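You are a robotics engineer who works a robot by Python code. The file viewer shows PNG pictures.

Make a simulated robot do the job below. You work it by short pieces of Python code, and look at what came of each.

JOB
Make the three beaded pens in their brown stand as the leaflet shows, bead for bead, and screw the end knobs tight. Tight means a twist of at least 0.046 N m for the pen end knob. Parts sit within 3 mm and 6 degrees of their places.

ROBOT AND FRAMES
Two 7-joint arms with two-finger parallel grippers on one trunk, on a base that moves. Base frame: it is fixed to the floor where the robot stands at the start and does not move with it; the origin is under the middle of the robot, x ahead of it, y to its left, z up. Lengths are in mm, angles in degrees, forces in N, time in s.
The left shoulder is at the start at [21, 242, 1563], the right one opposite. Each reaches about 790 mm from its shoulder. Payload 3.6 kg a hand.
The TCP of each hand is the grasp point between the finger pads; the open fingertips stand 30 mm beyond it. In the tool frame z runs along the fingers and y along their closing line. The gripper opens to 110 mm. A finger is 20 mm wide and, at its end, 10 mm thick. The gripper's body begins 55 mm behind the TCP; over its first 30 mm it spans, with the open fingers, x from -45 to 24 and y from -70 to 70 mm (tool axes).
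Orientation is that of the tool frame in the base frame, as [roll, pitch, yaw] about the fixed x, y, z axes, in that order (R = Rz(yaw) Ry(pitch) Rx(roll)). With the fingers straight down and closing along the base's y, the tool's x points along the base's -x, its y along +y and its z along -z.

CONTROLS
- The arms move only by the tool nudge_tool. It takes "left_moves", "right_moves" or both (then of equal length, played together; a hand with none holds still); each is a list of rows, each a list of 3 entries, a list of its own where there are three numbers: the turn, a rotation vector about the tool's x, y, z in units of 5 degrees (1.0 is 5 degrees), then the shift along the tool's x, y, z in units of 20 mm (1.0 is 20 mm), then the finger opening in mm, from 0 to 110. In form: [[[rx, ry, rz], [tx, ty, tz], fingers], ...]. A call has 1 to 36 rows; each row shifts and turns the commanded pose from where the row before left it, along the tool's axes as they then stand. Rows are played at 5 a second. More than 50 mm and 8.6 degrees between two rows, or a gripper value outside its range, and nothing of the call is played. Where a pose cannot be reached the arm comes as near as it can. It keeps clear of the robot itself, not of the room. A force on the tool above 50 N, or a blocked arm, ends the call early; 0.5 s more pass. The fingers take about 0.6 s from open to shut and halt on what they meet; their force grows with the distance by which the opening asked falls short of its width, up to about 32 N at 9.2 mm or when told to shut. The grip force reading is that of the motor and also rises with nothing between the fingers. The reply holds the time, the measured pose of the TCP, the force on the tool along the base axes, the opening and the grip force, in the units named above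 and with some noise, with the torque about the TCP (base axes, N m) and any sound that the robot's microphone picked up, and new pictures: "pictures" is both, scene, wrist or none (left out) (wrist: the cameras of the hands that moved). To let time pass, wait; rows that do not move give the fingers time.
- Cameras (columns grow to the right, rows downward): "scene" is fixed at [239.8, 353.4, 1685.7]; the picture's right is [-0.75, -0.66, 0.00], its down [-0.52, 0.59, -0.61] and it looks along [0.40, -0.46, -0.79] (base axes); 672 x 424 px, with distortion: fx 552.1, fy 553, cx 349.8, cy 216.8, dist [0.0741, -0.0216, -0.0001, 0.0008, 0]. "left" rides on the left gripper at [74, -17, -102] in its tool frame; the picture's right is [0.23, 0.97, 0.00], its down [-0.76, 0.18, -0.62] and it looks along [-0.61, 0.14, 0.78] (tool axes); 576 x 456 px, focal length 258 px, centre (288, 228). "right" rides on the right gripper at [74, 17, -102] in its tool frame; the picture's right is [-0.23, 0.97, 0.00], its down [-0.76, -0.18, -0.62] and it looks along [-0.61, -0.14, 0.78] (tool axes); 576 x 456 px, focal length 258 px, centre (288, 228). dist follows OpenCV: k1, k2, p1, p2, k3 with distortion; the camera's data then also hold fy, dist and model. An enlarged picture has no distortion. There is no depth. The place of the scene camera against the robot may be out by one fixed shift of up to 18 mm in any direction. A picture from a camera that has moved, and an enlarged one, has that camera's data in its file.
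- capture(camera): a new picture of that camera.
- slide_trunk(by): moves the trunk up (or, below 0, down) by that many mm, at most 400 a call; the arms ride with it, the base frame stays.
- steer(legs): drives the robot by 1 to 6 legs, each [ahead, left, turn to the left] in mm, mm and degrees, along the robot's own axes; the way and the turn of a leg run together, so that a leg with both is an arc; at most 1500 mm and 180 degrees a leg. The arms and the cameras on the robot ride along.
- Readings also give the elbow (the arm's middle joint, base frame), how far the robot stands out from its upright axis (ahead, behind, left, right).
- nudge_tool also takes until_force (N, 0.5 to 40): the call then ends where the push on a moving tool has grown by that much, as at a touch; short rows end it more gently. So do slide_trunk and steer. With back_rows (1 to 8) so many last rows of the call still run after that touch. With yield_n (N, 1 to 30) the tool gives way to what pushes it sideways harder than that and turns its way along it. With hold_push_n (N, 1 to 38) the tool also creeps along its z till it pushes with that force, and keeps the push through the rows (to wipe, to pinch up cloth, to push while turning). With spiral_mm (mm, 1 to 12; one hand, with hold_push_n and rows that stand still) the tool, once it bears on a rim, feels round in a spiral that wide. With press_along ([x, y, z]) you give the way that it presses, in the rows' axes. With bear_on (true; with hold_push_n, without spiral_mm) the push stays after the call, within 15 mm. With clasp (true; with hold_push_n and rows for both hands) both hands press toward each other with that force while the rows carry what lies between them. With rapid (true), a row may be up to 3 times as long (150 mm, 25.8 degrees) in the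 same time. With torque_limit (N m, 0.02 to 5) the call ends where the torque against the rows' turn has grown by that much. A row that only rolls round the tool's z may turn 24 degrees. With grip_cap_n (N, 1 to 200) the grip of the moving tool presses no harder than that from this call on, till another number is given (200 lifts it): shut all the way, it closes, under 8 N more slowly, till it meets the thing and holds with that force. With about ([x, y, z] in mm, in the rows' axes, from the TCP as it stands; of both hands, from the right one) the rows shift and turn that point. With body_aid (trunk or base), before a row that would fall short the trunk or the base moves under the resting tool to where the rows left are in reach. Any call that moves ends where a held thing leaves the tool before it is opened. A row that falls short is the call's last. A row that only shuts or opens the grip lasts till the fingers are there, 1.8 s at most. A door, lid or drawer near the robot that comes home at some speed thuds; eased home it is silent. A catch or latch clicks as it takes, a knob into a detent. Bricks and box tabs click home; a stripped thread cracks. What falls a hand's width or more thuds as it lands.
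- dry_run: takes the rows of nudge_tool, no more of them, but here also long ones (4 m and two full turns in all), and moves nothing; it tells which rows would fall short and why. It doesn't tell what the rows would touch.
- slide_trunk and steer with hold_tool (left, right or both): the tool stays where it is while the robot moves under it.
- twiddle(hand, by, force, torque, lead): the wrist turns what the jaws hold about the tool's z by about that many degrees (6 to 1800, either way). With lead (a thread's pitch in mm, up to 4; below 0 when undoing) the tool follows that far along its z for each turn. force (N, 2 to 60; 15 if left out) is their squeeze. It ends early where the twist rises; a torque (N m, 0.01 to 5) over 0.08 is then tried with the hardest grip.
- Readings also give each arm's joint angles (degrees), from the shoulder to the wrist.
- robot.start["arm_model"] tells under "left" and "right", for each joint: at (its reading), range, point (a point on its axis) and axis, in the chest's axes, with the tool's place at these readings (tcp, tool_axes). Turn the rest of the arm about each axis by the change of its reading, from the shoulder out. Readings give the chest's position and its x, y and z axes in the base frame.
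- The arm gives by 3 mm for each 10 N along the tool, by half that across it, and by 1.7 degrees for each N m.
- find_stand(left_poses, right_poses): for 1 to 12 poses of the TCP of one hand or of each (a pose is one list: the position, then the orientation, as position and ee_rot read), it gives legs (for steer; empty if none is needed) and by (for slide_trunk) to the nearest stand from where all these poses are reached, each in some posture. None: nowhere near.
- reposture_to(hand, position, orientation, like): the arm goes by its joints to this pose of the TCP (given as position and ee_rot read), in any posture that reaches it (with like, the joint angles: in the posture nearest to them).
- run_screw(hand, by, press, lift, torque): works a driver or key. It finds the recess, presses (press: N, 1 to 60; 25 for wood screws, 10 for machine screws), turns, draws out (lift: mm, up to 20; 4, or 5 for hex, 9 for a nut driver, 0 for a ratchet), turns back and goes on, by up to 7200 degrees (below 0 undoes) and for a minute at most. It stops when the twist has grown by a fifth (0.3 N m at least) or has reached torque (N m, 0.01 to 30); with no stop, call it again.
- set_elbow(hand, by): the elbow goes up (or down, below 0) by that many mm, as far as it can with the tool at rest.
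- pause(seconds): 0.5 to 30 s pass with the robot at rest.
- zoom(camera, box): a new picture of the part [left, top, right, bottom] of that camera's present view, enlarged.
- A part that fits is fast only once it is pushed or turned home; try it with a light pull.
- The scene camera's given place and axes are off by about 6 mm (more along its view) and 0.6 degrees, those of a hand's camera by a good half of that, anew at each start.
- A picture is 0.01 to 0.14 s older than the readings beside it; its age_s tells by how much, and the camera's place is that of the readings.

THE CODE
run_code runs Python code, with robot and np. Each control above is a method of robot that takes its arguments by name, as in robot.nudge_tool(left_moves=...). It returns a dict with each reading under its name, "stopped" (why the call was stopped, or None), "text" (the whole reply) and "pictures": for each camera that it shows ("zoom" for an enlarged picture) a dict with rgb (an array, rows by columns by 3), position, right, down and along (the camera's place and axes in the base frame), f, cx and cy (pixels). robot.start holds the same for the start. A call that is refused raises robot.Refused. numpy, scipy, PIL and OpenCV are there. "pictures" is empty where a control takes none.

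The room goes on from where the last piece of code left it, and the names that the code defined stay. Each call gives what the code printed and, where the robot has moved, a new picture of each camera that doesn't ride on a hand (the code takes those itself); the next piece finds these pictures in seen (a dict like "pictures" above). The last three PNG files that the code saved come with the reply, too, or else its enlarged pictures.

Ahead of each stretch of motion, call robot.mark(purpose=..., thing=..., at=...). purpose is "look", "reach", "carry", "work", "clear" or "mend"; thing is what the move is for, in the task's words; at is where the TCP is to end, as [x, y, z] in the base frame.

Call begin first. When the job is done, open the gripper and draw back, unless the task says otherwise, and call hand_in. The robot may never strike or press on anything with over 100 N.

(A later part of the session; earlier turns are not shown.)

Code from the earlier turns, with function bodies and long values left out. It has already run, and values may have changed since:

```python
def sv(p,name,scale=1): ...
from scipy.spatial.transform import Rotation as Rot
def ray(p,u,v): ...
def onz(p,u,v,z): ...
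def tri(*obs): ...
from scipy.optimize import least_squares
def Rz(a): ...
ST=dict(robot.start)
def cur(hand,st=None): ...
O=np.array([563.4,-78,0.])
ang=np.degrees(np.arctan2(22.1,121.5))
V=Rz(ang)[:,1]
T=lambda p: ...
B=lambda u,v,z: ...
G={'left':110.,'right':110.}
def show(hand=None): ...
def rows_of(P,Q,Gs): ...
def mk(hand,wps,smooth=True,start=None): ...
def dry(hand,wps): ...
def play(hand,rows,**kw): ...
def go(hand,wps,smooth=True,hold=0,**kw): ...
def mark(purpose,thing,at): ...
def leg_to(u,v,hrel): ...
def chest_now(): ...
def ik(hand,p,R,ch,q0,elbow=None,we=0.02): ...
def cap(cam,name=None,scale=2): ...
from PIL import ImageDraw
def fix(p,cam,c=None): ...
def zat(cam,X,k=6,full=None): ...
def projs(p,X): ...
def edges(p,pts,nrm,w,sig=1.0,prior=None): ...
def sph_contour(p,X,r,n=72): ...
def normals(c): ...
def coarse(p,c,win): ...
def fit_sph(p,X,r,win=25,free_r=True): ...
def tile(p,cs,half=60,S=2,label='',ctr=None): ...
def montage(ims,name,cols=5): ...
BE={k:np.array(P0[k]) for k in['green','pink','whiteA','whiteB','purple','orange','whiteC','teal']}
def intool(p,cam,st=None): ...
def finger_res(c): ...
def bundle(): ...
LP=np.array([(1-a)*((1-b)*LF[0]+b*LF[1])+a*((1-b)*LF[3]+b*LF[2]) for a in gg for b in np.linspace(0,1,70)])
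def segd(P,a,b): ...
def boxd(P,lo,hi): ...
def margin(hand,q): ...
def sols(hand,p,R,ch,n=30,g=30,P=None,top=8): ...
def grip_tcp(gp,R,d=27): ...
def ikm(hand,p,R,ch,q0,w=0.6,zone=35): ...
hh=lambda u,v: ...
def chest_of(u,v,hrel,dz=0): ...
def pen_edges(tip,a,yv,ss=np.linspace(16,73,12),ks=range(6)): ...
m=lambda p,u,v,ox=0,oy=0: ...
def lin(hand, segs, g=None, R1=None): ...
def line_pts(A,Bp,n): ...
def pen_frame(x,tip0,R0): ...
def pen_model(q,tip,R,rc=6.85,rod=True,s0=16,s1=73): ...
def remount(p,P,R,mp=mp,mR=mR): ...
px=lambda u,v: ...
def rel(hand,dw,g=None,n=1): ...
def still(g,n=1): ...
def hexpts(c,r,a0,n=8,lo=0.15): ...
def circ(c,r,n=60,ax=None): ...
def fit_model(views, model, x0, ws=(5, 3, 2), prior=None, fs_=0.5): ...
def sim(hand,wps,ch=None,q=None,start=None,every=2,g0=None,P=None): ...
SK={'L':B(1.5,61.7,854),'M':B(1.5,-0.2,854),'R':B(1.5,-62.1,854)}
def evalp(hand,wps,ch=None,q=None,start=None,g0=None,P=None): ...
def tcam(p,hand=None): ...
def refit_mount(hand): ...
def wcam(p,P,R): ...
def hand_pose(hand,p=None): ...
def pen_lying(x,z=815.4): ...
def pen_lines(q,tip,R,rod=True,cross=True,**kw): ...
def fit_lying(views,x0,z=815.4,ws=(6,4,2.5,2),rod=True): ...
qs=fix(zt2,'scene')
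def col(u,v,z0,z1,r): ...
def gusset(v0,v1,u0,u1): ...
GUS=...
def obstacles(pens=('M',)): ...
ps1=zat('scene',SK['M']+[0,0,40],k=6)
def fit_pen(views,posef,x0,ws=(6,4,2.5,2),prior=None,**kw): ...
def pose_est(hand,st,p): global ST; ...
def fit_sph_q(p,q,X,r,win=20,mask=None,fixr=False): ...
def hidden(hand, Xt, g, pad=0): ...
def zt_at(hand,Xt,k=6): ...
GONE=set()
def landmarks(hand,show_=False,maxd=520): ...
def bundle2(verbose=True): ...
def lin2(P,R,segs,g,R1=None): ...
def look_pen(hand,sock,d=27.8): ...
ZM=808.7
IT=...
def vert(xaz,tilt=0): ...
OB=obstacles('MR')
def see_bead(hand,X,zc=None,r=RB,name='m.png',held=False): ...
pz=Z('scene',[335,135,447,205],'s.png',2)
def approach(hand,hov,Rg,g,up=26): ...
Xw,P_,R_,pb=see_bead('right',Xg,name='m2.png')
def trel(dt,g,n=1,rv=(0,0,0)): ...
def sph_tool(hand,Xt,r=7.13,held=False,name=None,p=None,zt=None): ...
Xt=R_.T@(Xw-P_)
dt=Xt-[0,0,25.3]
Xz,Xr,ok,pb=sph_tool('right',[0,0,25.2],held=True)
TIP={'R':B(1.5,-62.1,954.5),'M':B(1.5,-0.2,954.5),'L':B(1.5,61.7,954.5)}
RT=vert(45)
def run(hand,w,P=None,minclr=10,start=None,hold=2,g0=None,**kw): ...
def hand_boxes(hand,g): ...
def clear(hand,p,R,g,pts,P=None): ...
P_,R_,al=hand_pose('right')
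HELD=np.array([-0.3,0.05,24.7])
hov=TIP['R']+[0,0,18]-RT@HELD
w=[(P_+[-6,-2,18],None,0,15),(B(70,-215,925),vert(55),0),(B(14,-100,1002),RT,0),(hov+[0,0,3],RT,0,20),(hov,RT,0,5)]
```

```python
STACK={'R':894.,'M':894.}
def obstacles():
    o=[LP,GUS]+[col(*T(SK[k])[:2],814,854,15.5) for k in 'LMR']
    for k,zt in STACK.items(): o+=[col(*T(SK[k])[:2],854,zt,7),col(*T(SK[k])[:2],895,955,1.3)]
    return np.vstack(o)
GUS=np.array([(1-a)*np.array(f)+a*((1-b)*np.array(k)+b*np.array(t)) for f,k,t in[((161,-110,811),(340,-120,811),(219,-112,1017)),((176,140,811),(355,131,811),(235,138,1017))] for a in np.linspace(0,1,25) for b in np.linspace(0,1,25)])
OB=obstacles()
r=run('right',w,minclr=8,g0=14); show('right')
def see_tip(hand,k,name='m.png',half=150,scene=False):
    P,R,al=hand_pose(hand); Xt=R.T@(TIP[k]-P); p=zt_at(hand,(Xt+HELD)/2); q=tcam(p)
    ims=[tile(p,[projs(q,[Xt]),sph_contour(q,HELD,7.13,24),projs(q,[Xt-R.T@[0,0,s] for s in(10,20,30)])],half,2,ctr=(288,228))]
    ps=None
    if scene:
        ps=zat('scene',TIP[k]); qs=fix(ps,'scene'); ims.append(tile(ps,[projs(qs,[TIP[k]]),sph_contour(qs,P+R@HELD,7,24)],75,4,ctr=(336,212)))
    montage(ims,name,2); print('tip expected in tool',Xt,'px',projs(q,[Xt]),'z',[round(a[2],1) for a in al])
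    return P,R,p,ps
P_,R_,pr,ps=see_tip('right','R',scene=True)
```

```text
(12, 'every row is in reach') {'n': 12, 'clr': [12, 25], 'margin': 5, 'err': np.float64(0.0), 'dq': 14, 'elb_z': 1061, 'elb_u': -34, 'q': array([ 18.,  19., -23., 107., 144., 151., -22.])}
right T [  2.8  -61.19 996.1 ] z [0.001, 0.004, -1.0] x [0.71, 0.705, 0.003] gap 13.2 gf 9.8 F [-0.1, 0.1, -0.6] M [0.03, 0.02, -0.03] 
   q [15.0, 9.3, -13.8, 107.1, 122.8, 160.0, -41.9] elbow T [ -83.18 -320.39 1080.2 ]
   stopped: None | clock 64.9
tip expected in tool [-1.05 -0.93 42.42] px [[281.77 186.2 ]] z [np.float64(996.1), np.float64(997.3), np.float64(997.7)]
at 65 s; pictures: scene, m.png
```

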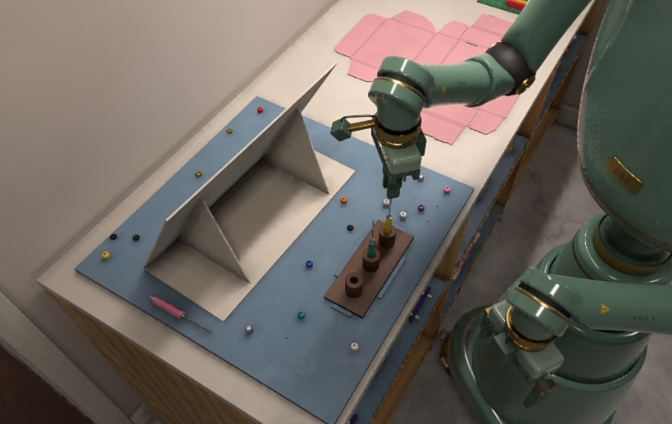

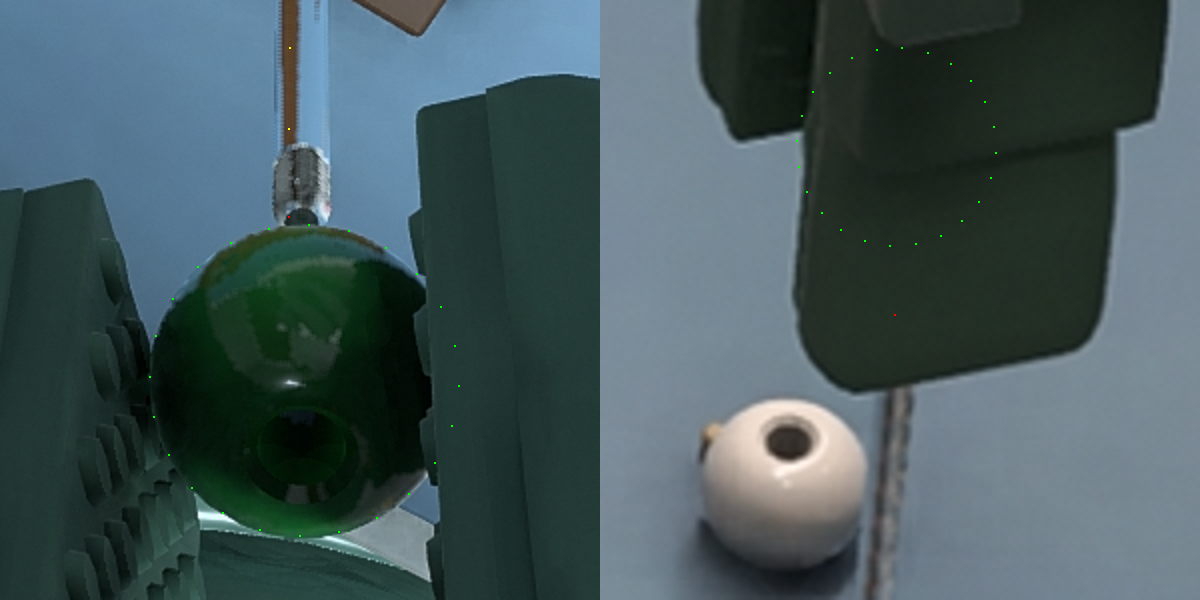

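```python
def tpx(u,v,half=150,S=2,ctr=(288,228)): return ctr[0]-half+(u+.5)/S-.5,ctr[1]-half+(v+.5)/S-.5
uv=tpx(301,222); q=wcam(pr,P_,R_); qz=fix(pz,'scene')
tile(pz,[np.array([[336,364.]])],20,12,ctr=(336,370)).save('m.png')
X,e=tri((q,*uv),(qz,336.3,365.3)); print(T(X),e)
for z in(953.5,954.5,955.5): print(z,R_.T@(onz(q,*uv,z)-P_),T(onz(q,*uv,z)),T(onz(qz,336.3,365.3,z)))
Xz,Xr,ok,_=sph_tool('right',HELD,held=True,p=pr); print(Xz,Xr,ok)
```

```text
[  1.24 -63.05 953.71] [0.0, 0.0]
953.5 [-2.   -0.47 43.41] [  1.15 -63.09 953.5 ] [  1.3  -63.23 953.5 ]
954.5 [-1.49 -0.35 42.42] [  1.6  -62.81 954.5 ] [  0.97 -62.48 954.5 ]
955.5 [-0.97 -0.23 41.42] [  2.05 -62.54 955.5 ] [  0.64 -61.72 955.5 ]
[-0.38 -0.01 24.7 ] [-0.65 -0.08 25.17] 0.8421052631578947
at 65 s; pictures: m.png
```

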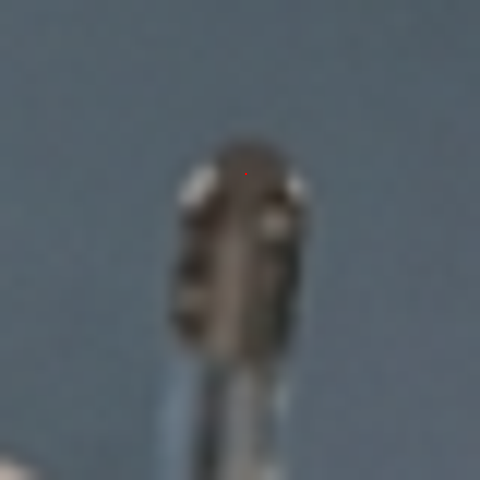

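```python
ZT=954.1
def thread_rows(hand,tip_t,held,R,hh_,stack_top,g=0,leave=2.0):
    dn=R.T@np.array([0,0,-1.]); gap=(tip_t-held)@dn; lat=(tip_t-held)-gap*dn
    total=gap+(ZT-stack_top)-hh_-leave; a=min(5,gap-hh_-3); b=gap-hh_-a+4
    rows=trel(lat+a*dn,g,2)+trel(b*dn,g,int(np.ceil(b/3)))+trel((total-a-b)*dn,g,max(1,int(np.ceil((total-a-b)/5))))
    print('lateral',lat,'gap',round(gap-hh_,1),'total',round(total,1)); return rows
tip_t=R_.T@(onz(q,*uv,ZT)-P_); HELD=np.array([-0.45,-0.03,24.85]); STACK={'R':893.6,'M':893.6}
r=play('right',thread_rows('right',tip_t,HELD,R_,6.7,STACK['R']),until_force=3); show('right')
print('went',P_[2]-hand_pose('right')[0][2])
pr=zt_at('right',HELD-[0,0,5],k=4); sv(pr,'m.png')
```

```text
lateral [-1.17 -0.38 -0.  ] gap 11.3 total 69.8
right T [  1.63 -60.87 925.7 ] z [0.0, 0.007, -1.0] x [0.711, 0.703, 0.005] gap 13.2 gf 10.1 F [0.4, 0.2, 0.1] M [-0.02, 0.01, -0.03] 
   q [9.3, -3.7, -2.3, 97.2, 128.4, 132.0, -35.4] elbow T [-150.83 -307.88 1069.3 ]
   stopped: None | clock 68.8
went 71.13410988923931
at 69 s; pictures: scene, m.png
```

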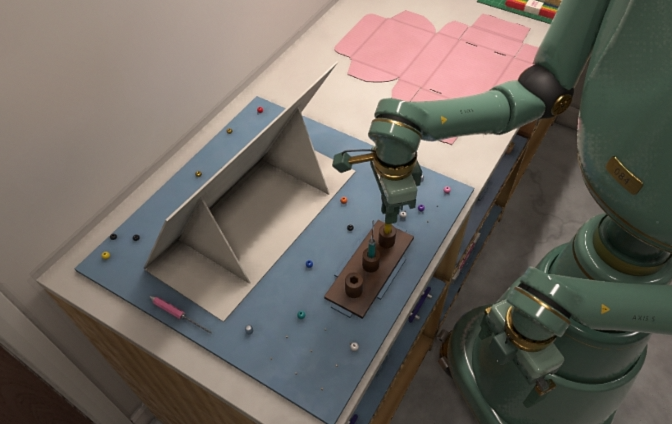

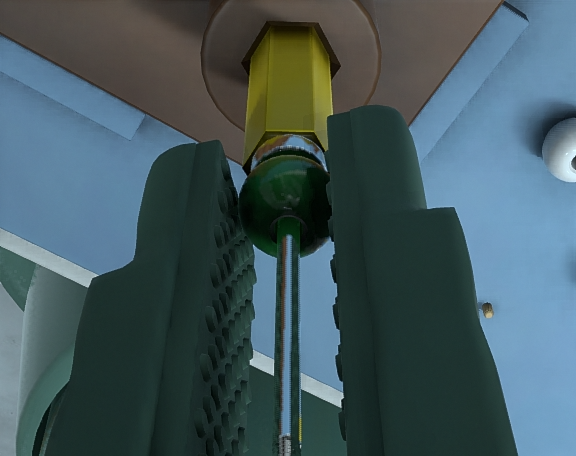

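```python
def leave(hand,side=-1,dz=8,d=24,g=26):
    P,R=cur(hand); xh=R[:,0].copy(); xh[2]=0; xh/=np.linalg.norm(xh)
    return [(P+side*d*xh+[0,0,dz],None,g,12)]
def release(hand,thing,g=26):
    mark('clear',thing,cur(hand)[0]); return play(hand,still(g,1))
release('right','green bead'); STACK['R']+=13.4; OB=obstacles()
Rg=vert(45); pg=IT['gold1']+[0,0,27.3]; hov=pg+[0,0,5]
w=leave('right')+[(B(45,-205,925),Rg,26)]+approach('right',hov,Rg,26,22)
mark('reach','gold bead',pg); r=run('right',w,minclr=5); show('right')
P_,R_,al=hand_pose('right'); Xt=R_.T@(IT['gold1']-P_); pb=zt_at('right',Xt); print(Xt,[a[2].round(1) for a in al],landmarks('right'))
ps=zat('scene',SK['R']+[0,0,60])
montage([tile(pb,[projs(tcam(pb),[Xt]),projs(tcam(pb),circ(Xt,6,24))],110,3,ctr=(288,228)),tile(ps,[],165,2,ctr=(336,212))],'m.png',2)
```

```text
(13, 'every row is in reach') {'n': 13, 'clr': [5, 53], 'margin': 17, 'err': np.float64(0.0), 'dq': 7, 'elb_z': 1063, 'elb_u': -135, 'q': array([ -3.,  -2.,  31.,  96., 145., 110., -56.])}
right T [  91.7  -262.55  846.3 ] z [-0.002, -0.002, -1.0] x [0.705, 0.709, -0.003] gap 26.6 gf 0.1 F [-0.2, 0.6, 0.0] M [-0.02, -0.02, -0.03] 
   q [-5.7, 2.4, 26.5, 96.2, 149.7, 110.5, -51.3] elbow T [-158.89 -401.34 1065.  ]
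   stopped: None | clock 72.7
[ 0.91 -1.03 33.17] [np.float64(846.3), np.float64(844.1), np.float64(845.7)] 1
at 73 s; pictures: scene, m.png
```

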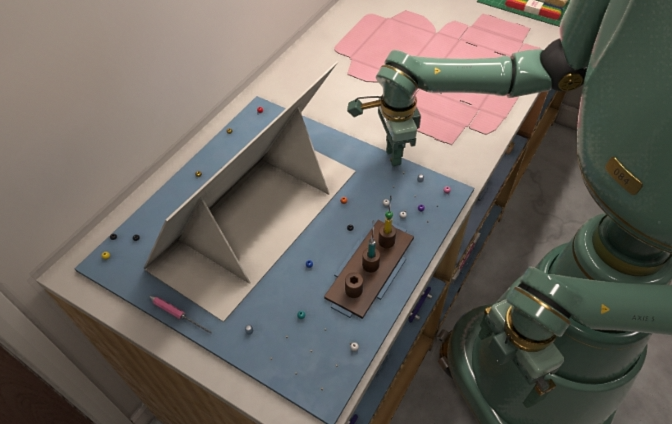

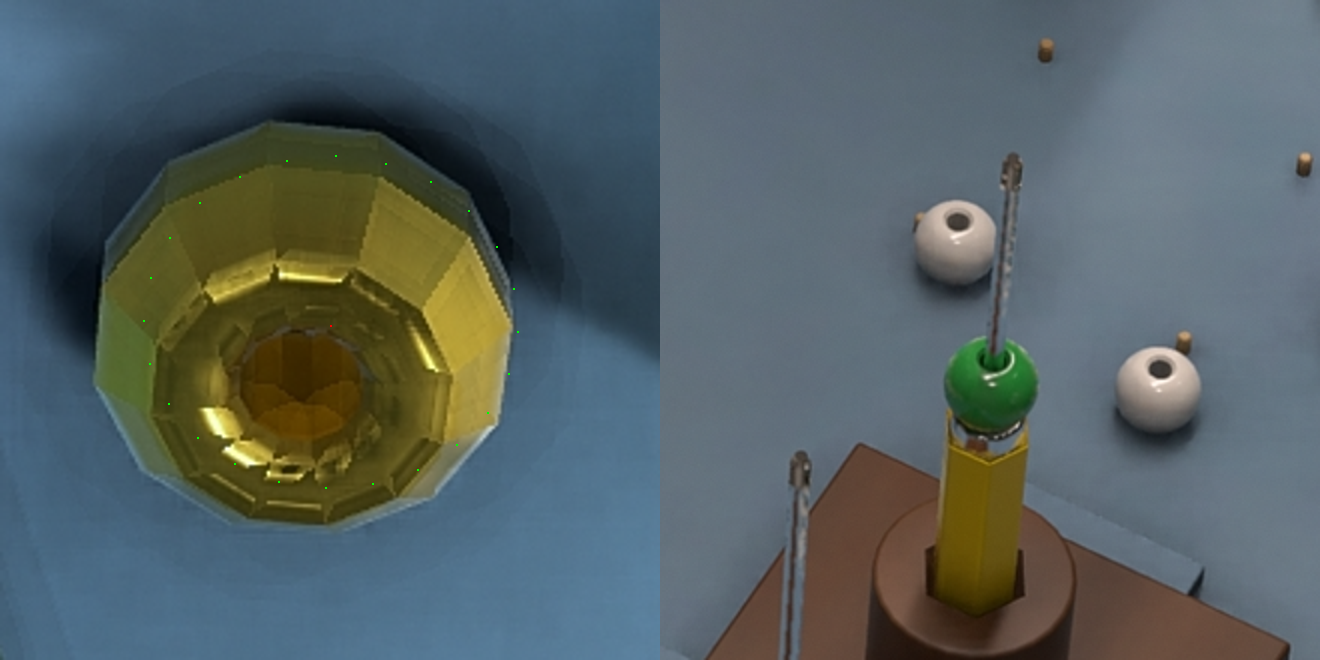

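```python
def fit_sph_q(p,q,X,r,win=20,mask=None,fixr=False,fs=0.5):
    X=np.array(X,float); L=np.linalg.norm(X-q['position'])
    uv=projs(q,X)[0]+(coarse(p,sph_contour(q,X,r),win) if win else 0); x=np.r_[uv,r]
    def con(x): o,d=ray(q,x[0],x[1]); return sph_contour(q,o+d*L,r if fixr else x[2],120)
    for w in((5,3,2) if fs<1 else (5,4,3.5)):
        c=con(x); n=normals(c); e,g=edges(p,c,n,w); wt=np.clip(g/np.median(g),0,1)
        H,W=p['rgb'].shape[:2]; wt*=(c[:,0]>2)&(c[:,0]<W-3)&(c[:,1]>2)&(c[:,1]<H-3)
        if mask is not None: wt*=mask(c)
        s=least_squares(lambda x:((con(x)-e)*n).sum(1)*wt,x,loss='cauchy',f_scale=fs); x=s.x
    rr=np.abs(((con(x)-e)*n).sum(1))
    return x,con(x),float(np.mean(rr[wt>0]<1.6*fs))
KIND={'round':dict(r=7.13,h=6.7,zc=815.3,d=25.2,fs=0.5),'disc':dict(r=6.55,h=4.0,zc=812.7,d=27.0,fs=1.5)}
def see_item(hand,X,kind,g=None):
    K=KIND[kind]; P,R,al=hand_pose(hand); X=np.array([X[0],X[1],K['zc']]); p=zt_at(hand,R.T@(X-P)); q=wcam(p,P,R)
    x,c,ok=fit_sph_q(p,q,X,K['r'],win=35,fs=K['fs']); Xw=onz(q,x[0],x[1],K['zc']); L=np.linalg.norm(X-q['position'])
    o,d=ray(q,x[0],x[1]); Xr=o+d*L*K['r']/x[2]
    if kind=='round' and ok>0.8: Xw=0.5*(Xw+Xr)
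    Xt=R.T@(Xw-P); print('item',T(Xw),'tool',Xt,'by size dz',round(Xr[2]-K['zc'],1),'ok',round(ok,2),'z',[float(a[2].round(1)) for a in al])
    return Xt,ok,tile(p,[c,projs(q,circ(Xw+[0,0,K['h']],2.45,16))],100,2,ctr=x[:2])
def see_held(hand,Xt,kind,p=None,up=None):
    K=KIND[kind]; p=p or zt_at(hand,np.array(Xt,float)); q=tcam(p); up=cur(hand)[1].T@[0,0,1.] if up is None else up
    dx=projs(q,np.array(Xt)+[0,0,-5.])[0]-projs(q,Xt)[0]; dx/=np.linalg.norm(dx)
    mask=lambda c: (np.abs(((c-c.mean(0))/np.linalg.norm(c-c.mean(0),axis=1)[:,None])@dx)>0.55)*1.0
    x,c,ok=fit_sph_q(p,q,Xt,K['r'],win=12,mask=mask,fs=K['fs']); Xz=onz(q,x[0],x[1],Xt[2])
    ax=np.linalg.svd(up[None])[2][[1,2,0]].T
    print('held',Xz,'ok',round(ok,2),'r',x[2].round(2),'gap',ST[hand+'_finger_gap'],'grip',ST[hand+'_grip_force'])
    return Xz,ok,tile(p,[c[::2],projs(q,circ(Xz+K['h']*up,2.45,16,ax))],100,2,ctr=x[:2])
def grab(hand,Xt,kind,tgt=None,cap_=12,g=22):
    tgt=np.array([0,0,KIND[kind]['d']]) if tgt is None else np.array(tgt,float)
    r=play(hand,trel(Xt-tgt,g,2)+still(g,1)+still(0,3),grip_cap_n=cap_)
    print('F',ST.get(hand+'_mean force')); return see_held(hand,tgt,kind)
Xt,ok,im1=see_item('right',IT['gold1'],'disc'); assert ok>0.7
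HELD,ok,im2=grab('right',Xt,'disc'); print(hand_pose('right')[0][2]-812.7)
montage([im1,im2],'m.png',2)
```

```text
item [  91.64 -260.13  812.7 ] tool [ 1.38 -1.72 32.67] by size dz -2.0 ok 0.89 z [846.3, 844.1, 845.7]
F [-0.09, -0.25, 0.61]
held [ 0.3   0.14 27.  ] ok 0.91 r 6.29 gap 12.9 grip 10.7
27.867346669710514
at 75 s; pictures: scene, m.png
```

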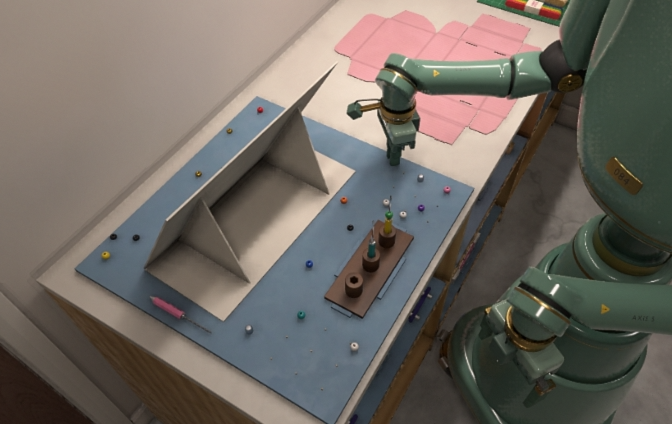

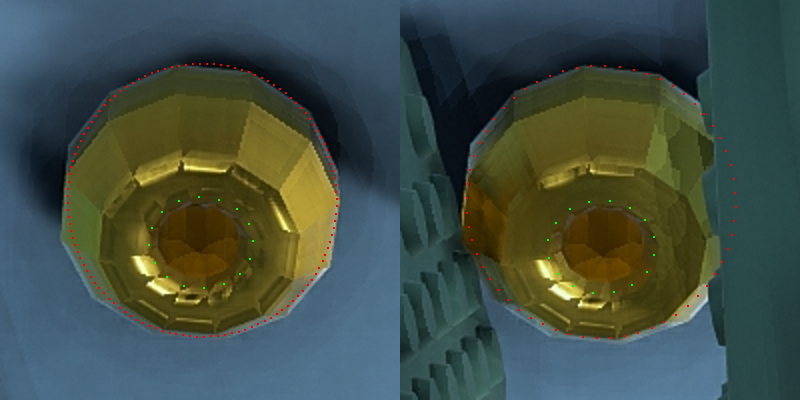

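```python
HELD=np.array([0.07,0.1,27.4]); TIP['R']=B(1.4,-62.9,ZT); TIP['M'][2]=ZT; TIP['L'][2]=ZT
def to_rod(hand,k,R1,mid=None,up=20):
    P,R=cur(hand); hov=TIP[k]+[0,0,up]-R1@HELD; d=hov-P; dh=np.array([d[0],d[1],0]); L=np.linalg.norm(dh)
    w=[(P+[0,0,16],None,0,14)]+(mid or [])+[(hov-dh/L*min(38,L*0.6)+[0,0,3],R1,0),(hov+[0,0,2],R1,0,20),(hov,R1,0,5)]
    return w,hov
def see_tip(hand,k,kind):
    P,R,al=hand_pose(hand); Xt=R.T@(TIP[k]-P); p=zt_at(hand,(Xt+HELD)/2); q=tcam(p)
    hz,ok,im=see_held(hand,HELD,kind,p=p); c=projs(q,[Xt])[0]; ctr=np.round(c)
    t=tile(p,[],40,6,ctr=ctr); d=ImageDraw.Draw(t)
    for i in range(0,481,60): d.line([i,0,i,8],fill='red'); d.line([0,i,8,i],fill='red')
    d.line([236,240,244,240],fill='red'); d.line([240,236,240,244],fill='red')
    print('tip expected in tool',Xt,'z',[float(a[2].round(1)) for a in al])
    return dict(P=P,R=R,p=p,ctr=ctr,held=hz,ims=[im,t],hand=hand,k=k,kind=kind)
w,hov=to_rod('right','R',RT); mark('carry','gold bead',hov-[0,0,60]); r=run('right',w,minclr=8,g0=14); show('right')
S=see_tip('right','R','disc'); montage(S['ims'],'m.png',2)
```

```text
(11, 'every row is in reach') {'n': 11, 'clr': [16, 64], 'margin': 7, 'err': np.float64(0.0), 'dq': 11, 'elb_z': 1060, 'elb_u': -29, 'q': array([ 19.,  20., -24., 108., 145., 151., -21.])}
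right T [   1.07  -64.53 1000.7 ] z [0.002, 0.0, -1.0] x [0.705, 0.709, 0.002] gap 12.9 gf 10.7 F [-0.4, 0.2, -0.8] M [0.01, 0.01, 0.0] 
   q [15.7, 12.6, -16.5, 108.2, 127.1, 160.1, -38.3] elbow T [ -64.91 -328.38 1084.4 ]
   stopped: None | clock 77.6
held [-0.17  0.03 27.4 ] ok 0.95 r 6.39 gap 12.9 grip 10.7
tip expected in tool [ 1.47 -1.51 46.6 ] z [1000.7, 1000.2, 1001.4]
at 78 s; pictures: scene, m.png
```

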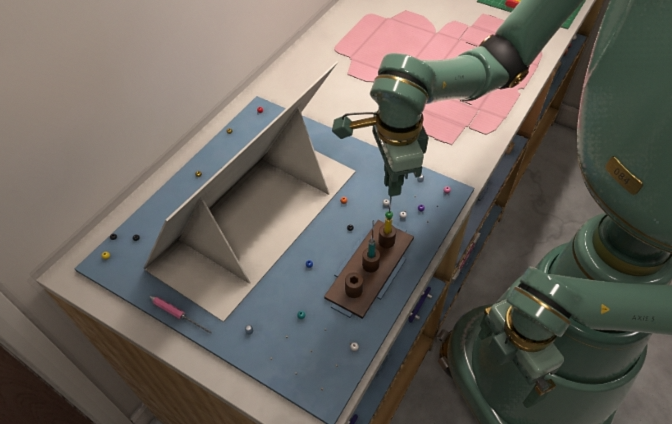

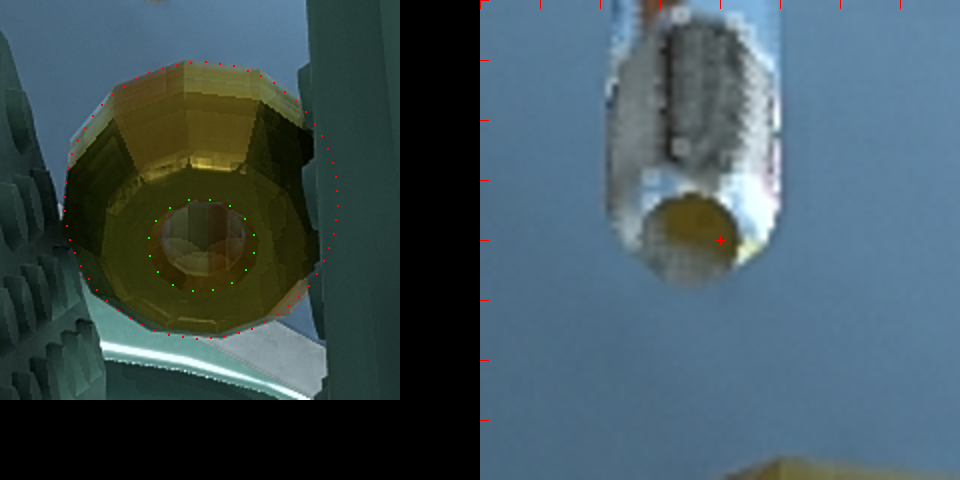

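```python
def do_thread(S,u,v,uf=3):
    hand,k,K=S['hand'],S['k'],KIND[S['kind']]; uv=tpx(u,v,40,6,S['ctr']); q=wcam(S['p'],S['P'],S['R'])
    Xw=onz(q,*uv,ZT); tip_t=S['R'].T@(Xw-S['P']); print('tip',T(Xw)); TIP[k]=0.5*(TIP[k]+Xw)
    r=play(hand,thread_rows(hand,tip_t,S['held'],S['R'],K['h'],STACK[k]),until_force=uf)
    print('went',round(S['P'][2]-hand_pose(hand)[0][2],1),'F',ST[hand+'_force'],'gap',ST[hand+'_finger_gap'])
    p=zt_at(hand,S['held']-[0,0,2],k=4); im=tile(p,[],150,1,ctr=(288,228))
    return r['stopped'] is None,im
ok,im=do_thread(S,212,237); im.save('m.png'); print(ok)
Rg=vert(90); pg=BE['orange']+[0,0,25.2]; hov=pg+[0,0,5]
w=leave('right',+1)+[(B(75,-85,925),vert(80),26)]+approach('right',hov,Rg,26,22)
G['right']=26; print(dry('right',w),evalp('right',w,P=np.vstack([LP,GUS]))); sim('right',w,P=np.vstack([LP,GUS]),every=2); G['right']=0
```

```text
tip [  1.27 -62.4  954.1 ]
lateral [ 1.95 -1.96  0.  ] gap 15.2 total 60.3
went 61.3 F [-0.2, -0.7, 0.6] gap 12.9
True
(14, 'every row is in reach') {'n': 14, 'clr': [9, 21], 'margin': 17, 'err': np.float64(0.0), 'dq': 8, 'elb_z': 1071, 'elb_u': -80, 'q': array([ 18.,   1.,  18.,  71., 143., 104., -84.])}
0 [  2. -60. 940.] q [ 11.   1.  -7.  99. 130. 137. -34.] err 0.0 elb [-126. -313. 1071.] wr [   2.  -60. 1130.] clr (100, 144)
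2 [ 10. -53. 943.] q [ 13.   2.  -8.  97. 132. 137. -33.] err 0.0 elb [-116. -306. 1074.] wr [  10.  -53. 1133.] clr (93, 137)
4 [ 28. -51. 944.] q [ 15.   4.  -8.  94. 135. 136. -38.] err 0.0 elb [ -99. -305. 1078.] wr [  28.  -51. 1134.] clr (80, 118)
6 [ 52. -68. 934.] q [ 14.   8.  -6.  93. 141. 132. -52.] err 0.0 elb [ -84. -319. 1079.] wr [  52.  -68. 1124.] clr (73, 94)
8 [ 80. -87. 917.] q [ 14.   9.  -2.  90. 145. 126. -67.] err 0.0 elb [ -80. -326. 1079.] wr [  80.  -87. 1107.] clr (63, 65)
10 [ 119. -105.  872.] q [ 16.   6.   9.  77. 147. 112. -80.] err 0.0 elb [ -84. -311. 1081.] wr [ 119. -106. 1062.] clr (21, 24)
12 [ 124. -108.  854.] q [ 17.   3.  15.  73. 145. 107. -83.] err 0.0 elb [ -92. -297. 1082.] wr [ 124. -108. 1044.] clr (11, 24)
14 [ 124. -108.  845.] q [ 18.   1.  18.  71. 143. 104. -84.] err 0.0 elb [ -97. -288. 1083.] wr [ 124. -108. 1036.] clr (9, 27)
at 81 s; pictures: scene, m.png
```

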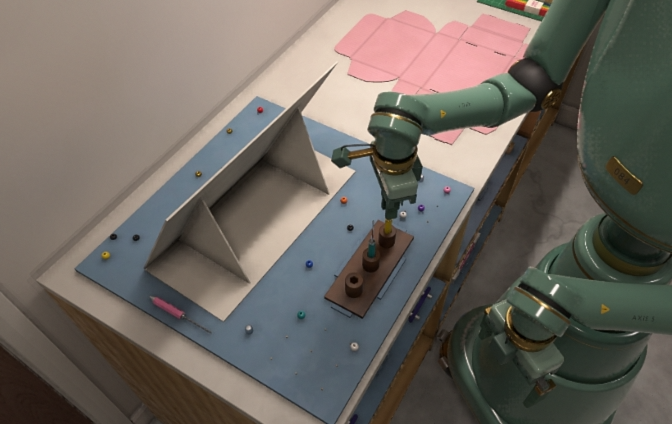

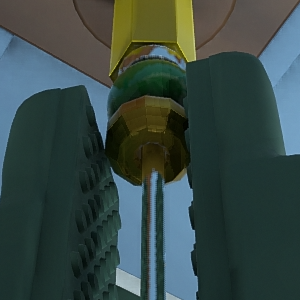

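```python
release('right','gold bead'); STACK['R']+=8; OB=obstacles()
Rg=Rot.from_rotvec(-3*V,degrees=True).as_matrix()@vert(90); print(T(Rg[:,2]+O)); pg=BE['orange']-25.2*Rg[:,2]; hov=pg+[0,0,5]
w=leave('right',+1)+[(B(75,-85,925),vert(80),26)]+approach('right',hov,Rg,26,22)
mark('reach','orange bead',pg); r=run('right',w,minclr=5); show('right')
Xt,ok,im1=see_item('right',BE['orange'],'round'); GONE.add('orange'); print(landmarks('right')); im1.save('m.png')
assert ok>0.8 and np.abs(Xt[:2]).max()<4
HELD,ok,im2=grab('right',Xt,'round'); print(hand_pose('right')[0][2]-815.3)
montage([im1,im2],'m.png',2)
```

```text
[ 0.05  0.   -1.  ]
(14, 'every row is in reach') {'n': 14, 'clr': [6, 32], 'margin': 18, 'err': np.float64(0.0), 'dq': 8, 'elb_z': 1071, 'elb_u': -80, 'q': array([ 16.,   1.,  15.,  73., 143., 102., -81.])}
right T [ 121.8  -110.48  845.3 ] z [0.054, -0.0, -0.999] x [0.007, 1.0, 0.0] gap 25.7 gf 0.1 F [-0.5, -0.2, -1.1] M [0.0, 0.0, 0.02] 
   q [15.1, 2.9, 12.2, 73.4, 145.9, 102.2, -78.2] elbow T [-100.45 -303.02 1076.7 ]
   stopped: None | clock 85.2
item [ 125.07 -107.56  815.03] tool [ 2.55  1.57 29.71] by size dz -0.5 ok 0.99 z [845.3, 843.5, 845.0]
0
F [-0.17, -0.16, 0.21]
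held [-0.16  0.06 25.2 ] ok 0.95 r 7.14 gap 13.8 grip 9.9
24.948995517340677
at 87 s; pictures: scene, m.png
```

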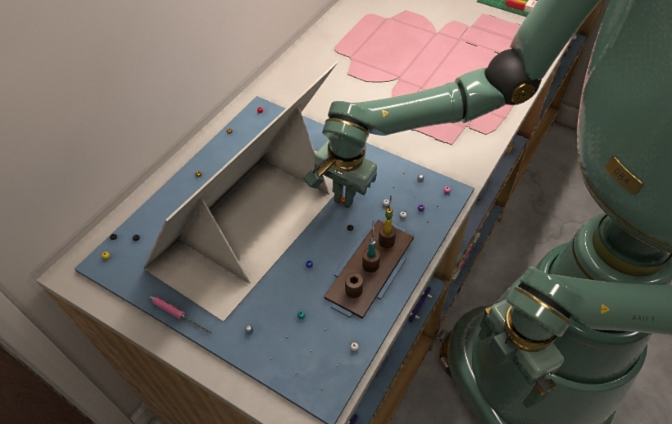

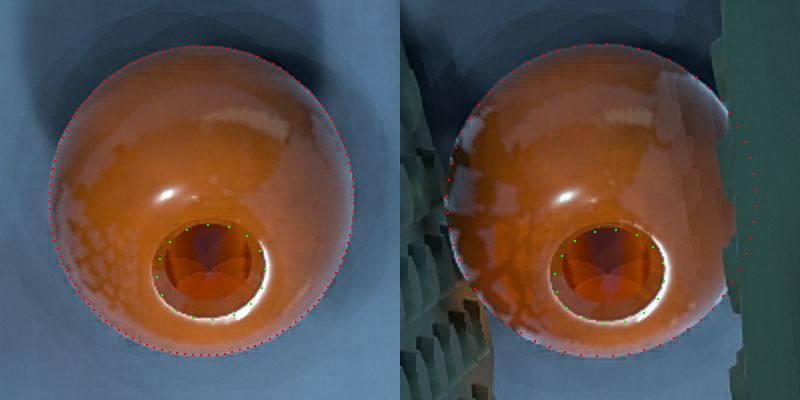

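```python
HELD=np.array([-0.12,0.06,25.1]); R1=Rz(-25)@Rg
w,hov=to_rod('right','R',R1,mid=[(B(75,-92,935),Rz(-5)@Rg,0)]); mark('carry','orange bead',hov-[0,0,50]); r=run('right',w,minclr=8,g0=14); show('right')
S=see_tip('right','R','round'); montage(S['ims'],'m.png',2)
```

```text
(11, 'every row is in reach') {'n': 11, 'clr': [13, 37], 'margin': 6, 'err': np.float64(0.0), 'dq': 11, 'elb_z': 1074, 'elb_u': -29, 'q': array([ 20.,  20., -26., 108., 141., 152., -41.])}
right T [  0.08 -63.24 998.6 ] z [0.049, -0.019, -0.999] x [0.421, 0.907, 0.003] gap 13.8 gf 8.9 F [0.4, 0.0, -0.5] M [-0.02, 0.01, 0.0] 
   q [14.9, 8.9, -15.5, 107.8, 116.5, 163.2, -64.8] elbow T [ -87.53 -314.72 1079.7 ]
   stopped: None | clock 90.6
held [-0.12 -0.06 25.1 ] ok 0.99 r 7.1 gap 13.8 grip 8.9
tip expected in tool [ 0.59 -1.55 44.14] z [998.6, 997.5, 998.8]
at 91 s; pictures: scene, m.png
```

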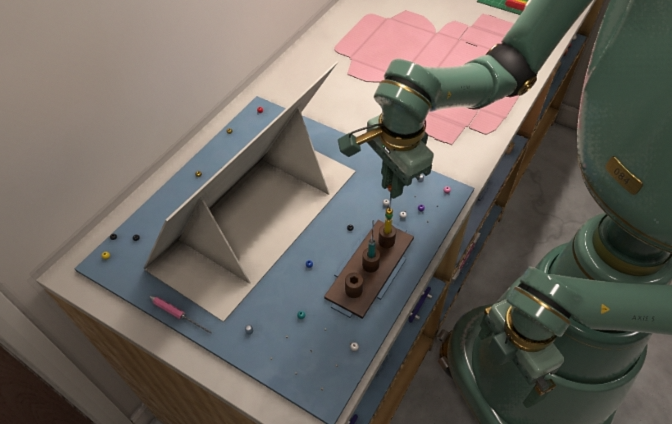

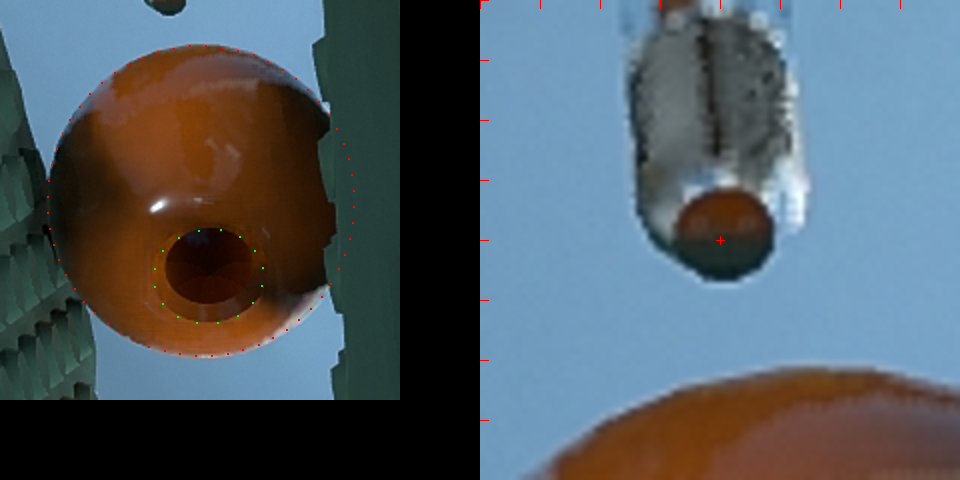

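```python
ok,im0=do_thread(S,245,235); im0.save('m.png'); assert ok
release('right','orange bead'); STACK['R']+=13.4; OB=obstacles()
Rg=vert(88); IT['black1'][2]=812.7; pg=IT['black1']-27*Rg[:,2]; hov=pg+[0,0,5.5]
w=leave('right',+1,dz=4)+[(B(72,-56,920),Rg,26,30)]+approach('right',hov,Rg,26,22)
mark('reach','black bead',pg); r=run('right',w,minclr=5); show('right')
Xt,ok,im1=see_item('right',IT['black1'],'disc'); print(landmarks('right')); montage([im0,im1],'m.png',2)
assert ok>0.7 and np.abs(Xt[:2]).max()<4
HELD,ok,im2=grab('right',Xt,'disc'); print(hand_pose('right')[0][2]-812.7)
montage([im0,im1,im2],'m.png',3)
```

```text
tip [  1.46 -62.53 954.1 ]
lateral [ 0.93 -0.43 -0.02] gap 12.4 total 49.5
went 48.2 F [-0.3, 0.7, -0.8] gap 13.8
(12, 'every row is in reach') {'n': 12, 'clr': [6, 32], 'margin': 21, 'err': np.float64(0.0), 'dq': 8, 'elb_z': 1071, 'elb_u': -93, 'q': array([ 19.,  -2.,   9.,  69., 143., 104., -72.])}
right T [ 79.59 -59.2  845.1 ] z [0.0, 0.003, -1.0] x [0.037, 0.999, 0.003] gap 25.9 gf 0.0 F [0.2, 0.5, -0.2] M [0.0, -0.01, 0.01] 
   q [18.9, -1.3, 8.0, 69.1, 144.1, 103.6, -71.8] elbow T [-103.92 -278.5  1086.1 ]
   stopped: None | clock 97.2
item [ 79.89 -57.21 812.7 ] tool [ 1.94 -0.13 32.54] by size dz -4.5 ok 0.78 z [845.1, 844.4, 846.6]
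0
F [0.17, -0.18, 0.69]
held [ 0.77  0.1  27.  ] ok 0.83 r 6.32 gap 12.9 grip 9.8
27.03819465050765
at 99 s; pictures: scene, m.png
```

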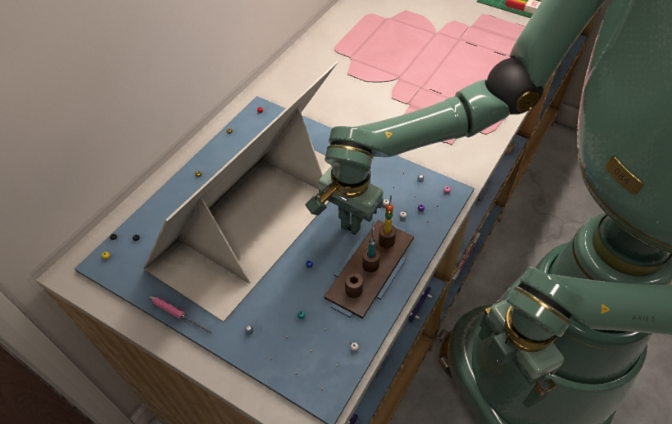

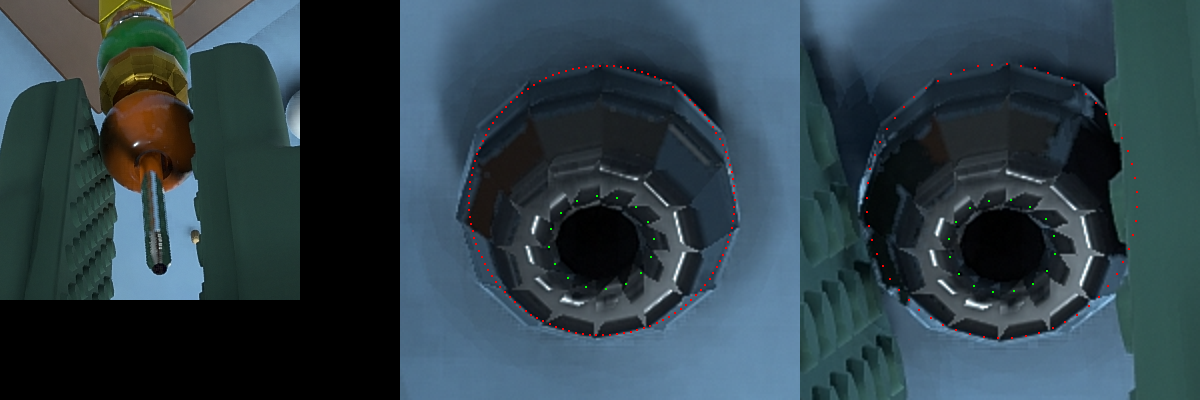

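```python
HELD=np.array([0.6,0.1,27.3]); R1=vert(70)
w,hov=to_rod('right','R',R1,mid=[(B(76,-58,915),vert(86),0)]); mark('carry','black bead',hov-[0,0,42]); r=run('right',w,minclr=8,g0=14); show('right')
S=see_tip('right','R','disc'); montage(S['ims'],'m.png',2)
```

```text
(9, 'every row is in reach') {'n': 9, 'clr': [15, 30], 'margin': 9, 'err': np.float64(0.0), 'dq': 14, 'elb_z': 1081, 'elb_u': -32, 'q': array([ 19.,  19., -23., 108., 143., 152., -48.])}
right T [   0.84  -61.34 1000.6 ] z [0.001, -0.006, -1.0] x [0.341, 0.94, -0.005] gap 12.9 gf 9.5 F [-0.2, -0.8, -0.1] M [0.0, 0.01, 0.0] 
   q [15.9, 11.2, -15.7, 107.4, 123.6, 161.9, -66.5] elbow T [ -69.95 -319.74 1082.7 ]
   stopped: None | clock 101.6
held [ 0.52 -0.02 27.3 ] ok 0.82 r 6.33 gap 12.9 grip 9.5
tip expected in tool [-0.46 -0.27 46.28] z [1000.6, 999.4, 1001.4]
at 102 s; pictures: scene, m.png
```

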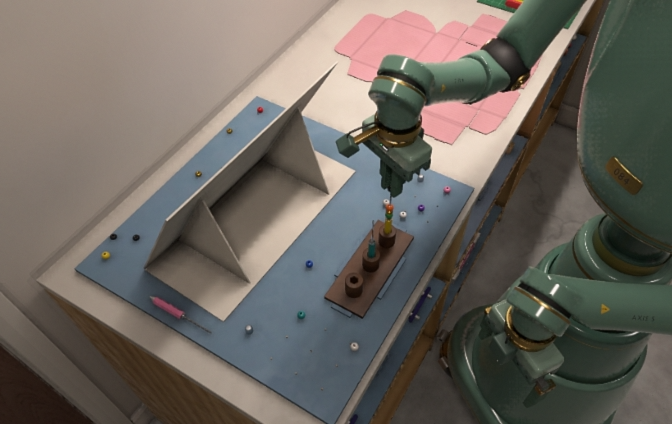

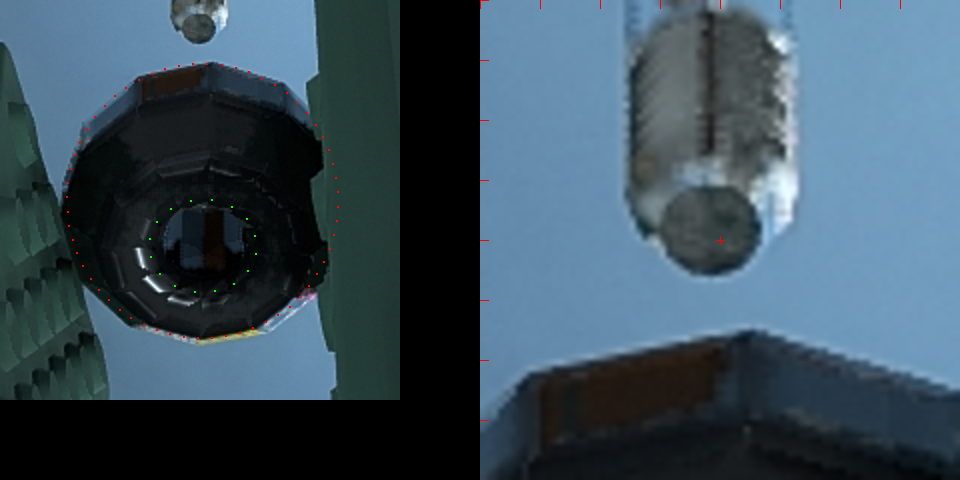

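```python
ok,im0=do_thread(S,231,230); im0.save('m.png'); assert ok
release('right','black bead'); STACK['R']+=8; OB=obstacles()
Rg=vert(-4); pg=BE['whiteA']-25.2*Rg[:,2]; hov=pg+[0,0,5.5]
w=leave('right',-1,dz=4)+[(B(30,-132,925),vert(10),26,30)]+approach('right',hov,Rg,26,22)
mark('reach','white bead',pg); r=run('right',w,minclr=5); show('right')
Xt,ok,im1=see_item('right',BE['whiteA'],'round'); GONE.add('whiteA'); print(landmarks('right')); montage([im0,im1],'m.png',2)
assert ok>0.7 and np.abs(Xt[:2]).max()<4
HELD,ok,im2=grab('right',Xt,'round'); print(hand_pose('right')[0][2]-815.3)
montage([im0,im1,im2],'m.png',3)
```

```text
tip [  1.38 -62.29 954.1 ]
lateral [-0.81 -0.3   0.  ] gap 15.0 total 38.7
went 38.3 F [0.3, -0.6, 1.1] gap 12.9
(17, 'every row is in reach') {'n': 17, 'clr': [5, 49], 'margin': 16, 'err': np.float64(0.0), 'dq': 9, 'elb_z': 1063, 'elb_u': -107, 'q': array([  2.,  -3.,  12.,  91., 142., 110.,  12.])}
right T [  47.59 -147.4   846.1 ] z [0.002, 0.002, -1.0] x [0.998, -0.07, 0.002] gap 26.1 gf 0.1 F [0.7, 0.2, -0.9] M [0.0, 0.0, -0.04] 
   q [2.5, -4.9, 15.1, 91.0, 139.5, 110.0, 9.1] elbow T [-172.58 -339.7  1063.6 ]
   stopped: None | clock 108.7
item [  47.57 -146.24  815.51] tool [-0.17 -2.07 30.6 ] by size dz 0.4 ok 1.0 z [846.1, 845.0, 847.7]
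0
F [0.04, 0.26, 0.01]
held [-0.01 -0.03 25.2 ] ok 0.99 r 7.2 gap 14.1 grip 9.9
24.48992120834521
at 111 s; pictures: scene, m.png
```

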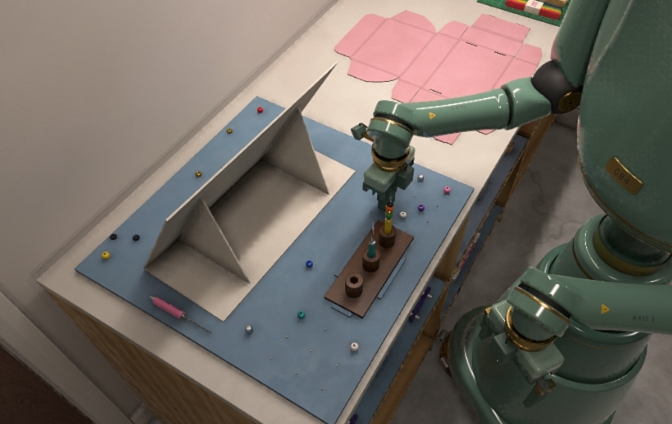

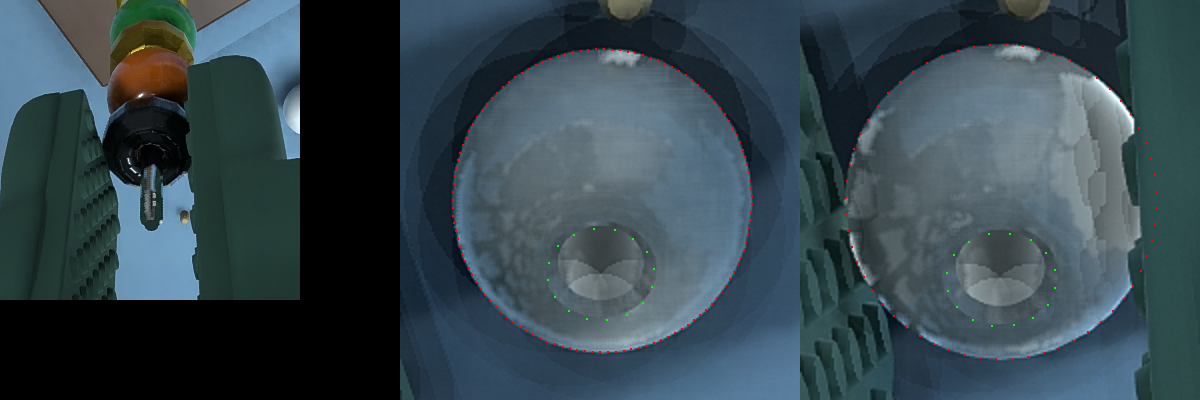

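```python
HELD=np.array([0.1,-0.03,25.0]); R1=vert(10)
w,hov=to_rod('right','R',R1,mid=[(B(40,-136,920),vert(0),0)]); mark('carry','white bead',hov-[0,0,29]); r=run('right',w,minclr=8,g0=14); show('right')
S=see_tip('right','R','round'); montage(S['ims'],'m.png',2)
```

```text
(9, 'every row is in reach') {'n': 9, 'clr': [14, 47], 'margin': 11, 'err': np.float64(0.0), 'dq': 13, 'elb_z': 1063, 'elb_u': -31, 'q': array([ 19.,  20., -24., 107., 145., 150.,  14.])}
right T [   1.3   -63.25 1000.1 ] z [0.001, 0.002, -1.0] x [0.986, 0.168, 0.002] gap 14.1 gf 9.7 F [-0.3, 0.2, 0.0] M [0.01, 0.02, 0.03] 
   q [15.3, 11.1, -15.3, 108.1, 124.0, 161.3, -5.7] elbow T [ -73.46 -321.14 1083.5 ]
   stopped: None | clock 113.6
held [ 0.17  0.03 25.  ] ok 0.89 r 7.12 gap 14.1 grip 9.7
tip expected in tool [ 0.26 -1.33 46.11] z [1000.1, 999.3, 1001.6]
at 114 s; pictures: scene, m.png
```

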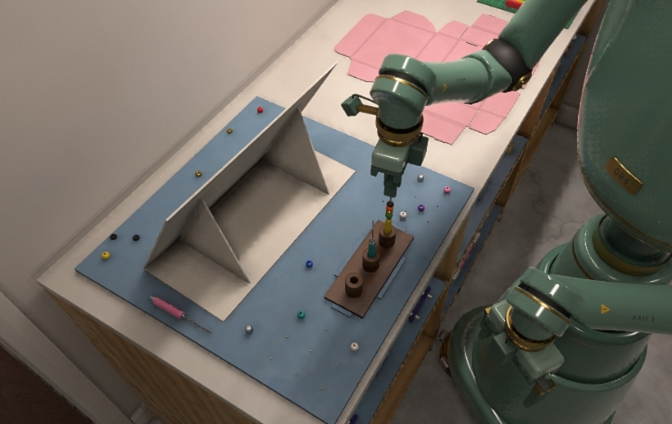

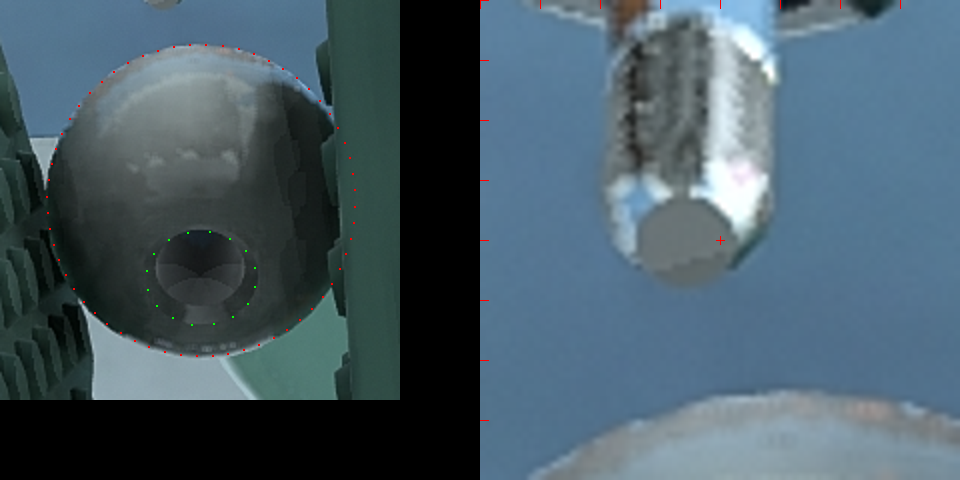

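```python
ok,im0=do_thread(S,207,241); im0.save('m.png'); assert ok
ps=zat('scene',IT['knob1']); 
release('right','white bead'); STACK['R']+=13.4; OB=obstacles()
Rg=vert(0); pg=np.array([*IT['knob1'][:2],ZM+2+30]); hov=pg+[0,0,6]
w=[(cur('right')[0]+[0,0,17],None,26,12),(B(12,-185,945),Rg,26)]+approach('right',hov,Rg,26,22)
mark('reach','pen end knob',pg); r=run('right',w,minclr=5); show('right')
P_,R_,al=hand_pose('right'); Xt=R_.T@(IT['knob1']-P_); pb=zt_at('right',Xt); print(Xt,[a[2].round(1) for a in al],landmarks('right'))
ps1=zat('scene',SK['R']+[0,0,70]); qs=fix(ps1,'scene')
montage([tile(pb,[projs(tcam(pb),[Xt]),projs(tcam(pb),circ(Xt+[0,0,7],6,24)),projs(tcam(pb),circ(Xt-[0,0,7],4,24))],110,3,ctr=(288,228)),tile(ps1,[projs(qs,[TIP['R']]),projs(qs,circ([*TIP['R'][:2],STACK['R']],2.45,12))],110,3,ctr=(336,212)),tile(ps,[],55,6,ctr=(336,212))],'m.png',3)
```

```text
tip [  1.43 -61.81 954.1 ]
lateral [ 0.29 -2.    0.  ] gap 14.4 total 30.1
went 31.0 F [-0.3, 0.8, -0.1] gap 14.1
(12, 'every row is in reach') {'n': 12, 'clr': [0, 97], 'margin': 13, 'err': np.float64(0.0), 'dq': 10, 'elb_z': 1066, 'elb_u': -77, 'q': array([-14.,  -3.,  18., 106., 146., 110.,   2.])}
Traceback (most recent call last):
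  File "code75", line 7, in <module>
    mark('reach','pen end knob',pg); r=run('right',w,minclr=5); show('right')
                                       ~~~^^^^^^^^^^^^^^^^^^^^
  File "code60", line 8, in run
    assert 'every' in d[1] and min(e['clr'])>=minclr
           ^^^^^^^^^^^^^^^^^^^^^^^^^^^^^^^^^^^^^^^^^
AssertionError
at 117 s; pictures: scene, m.png
```

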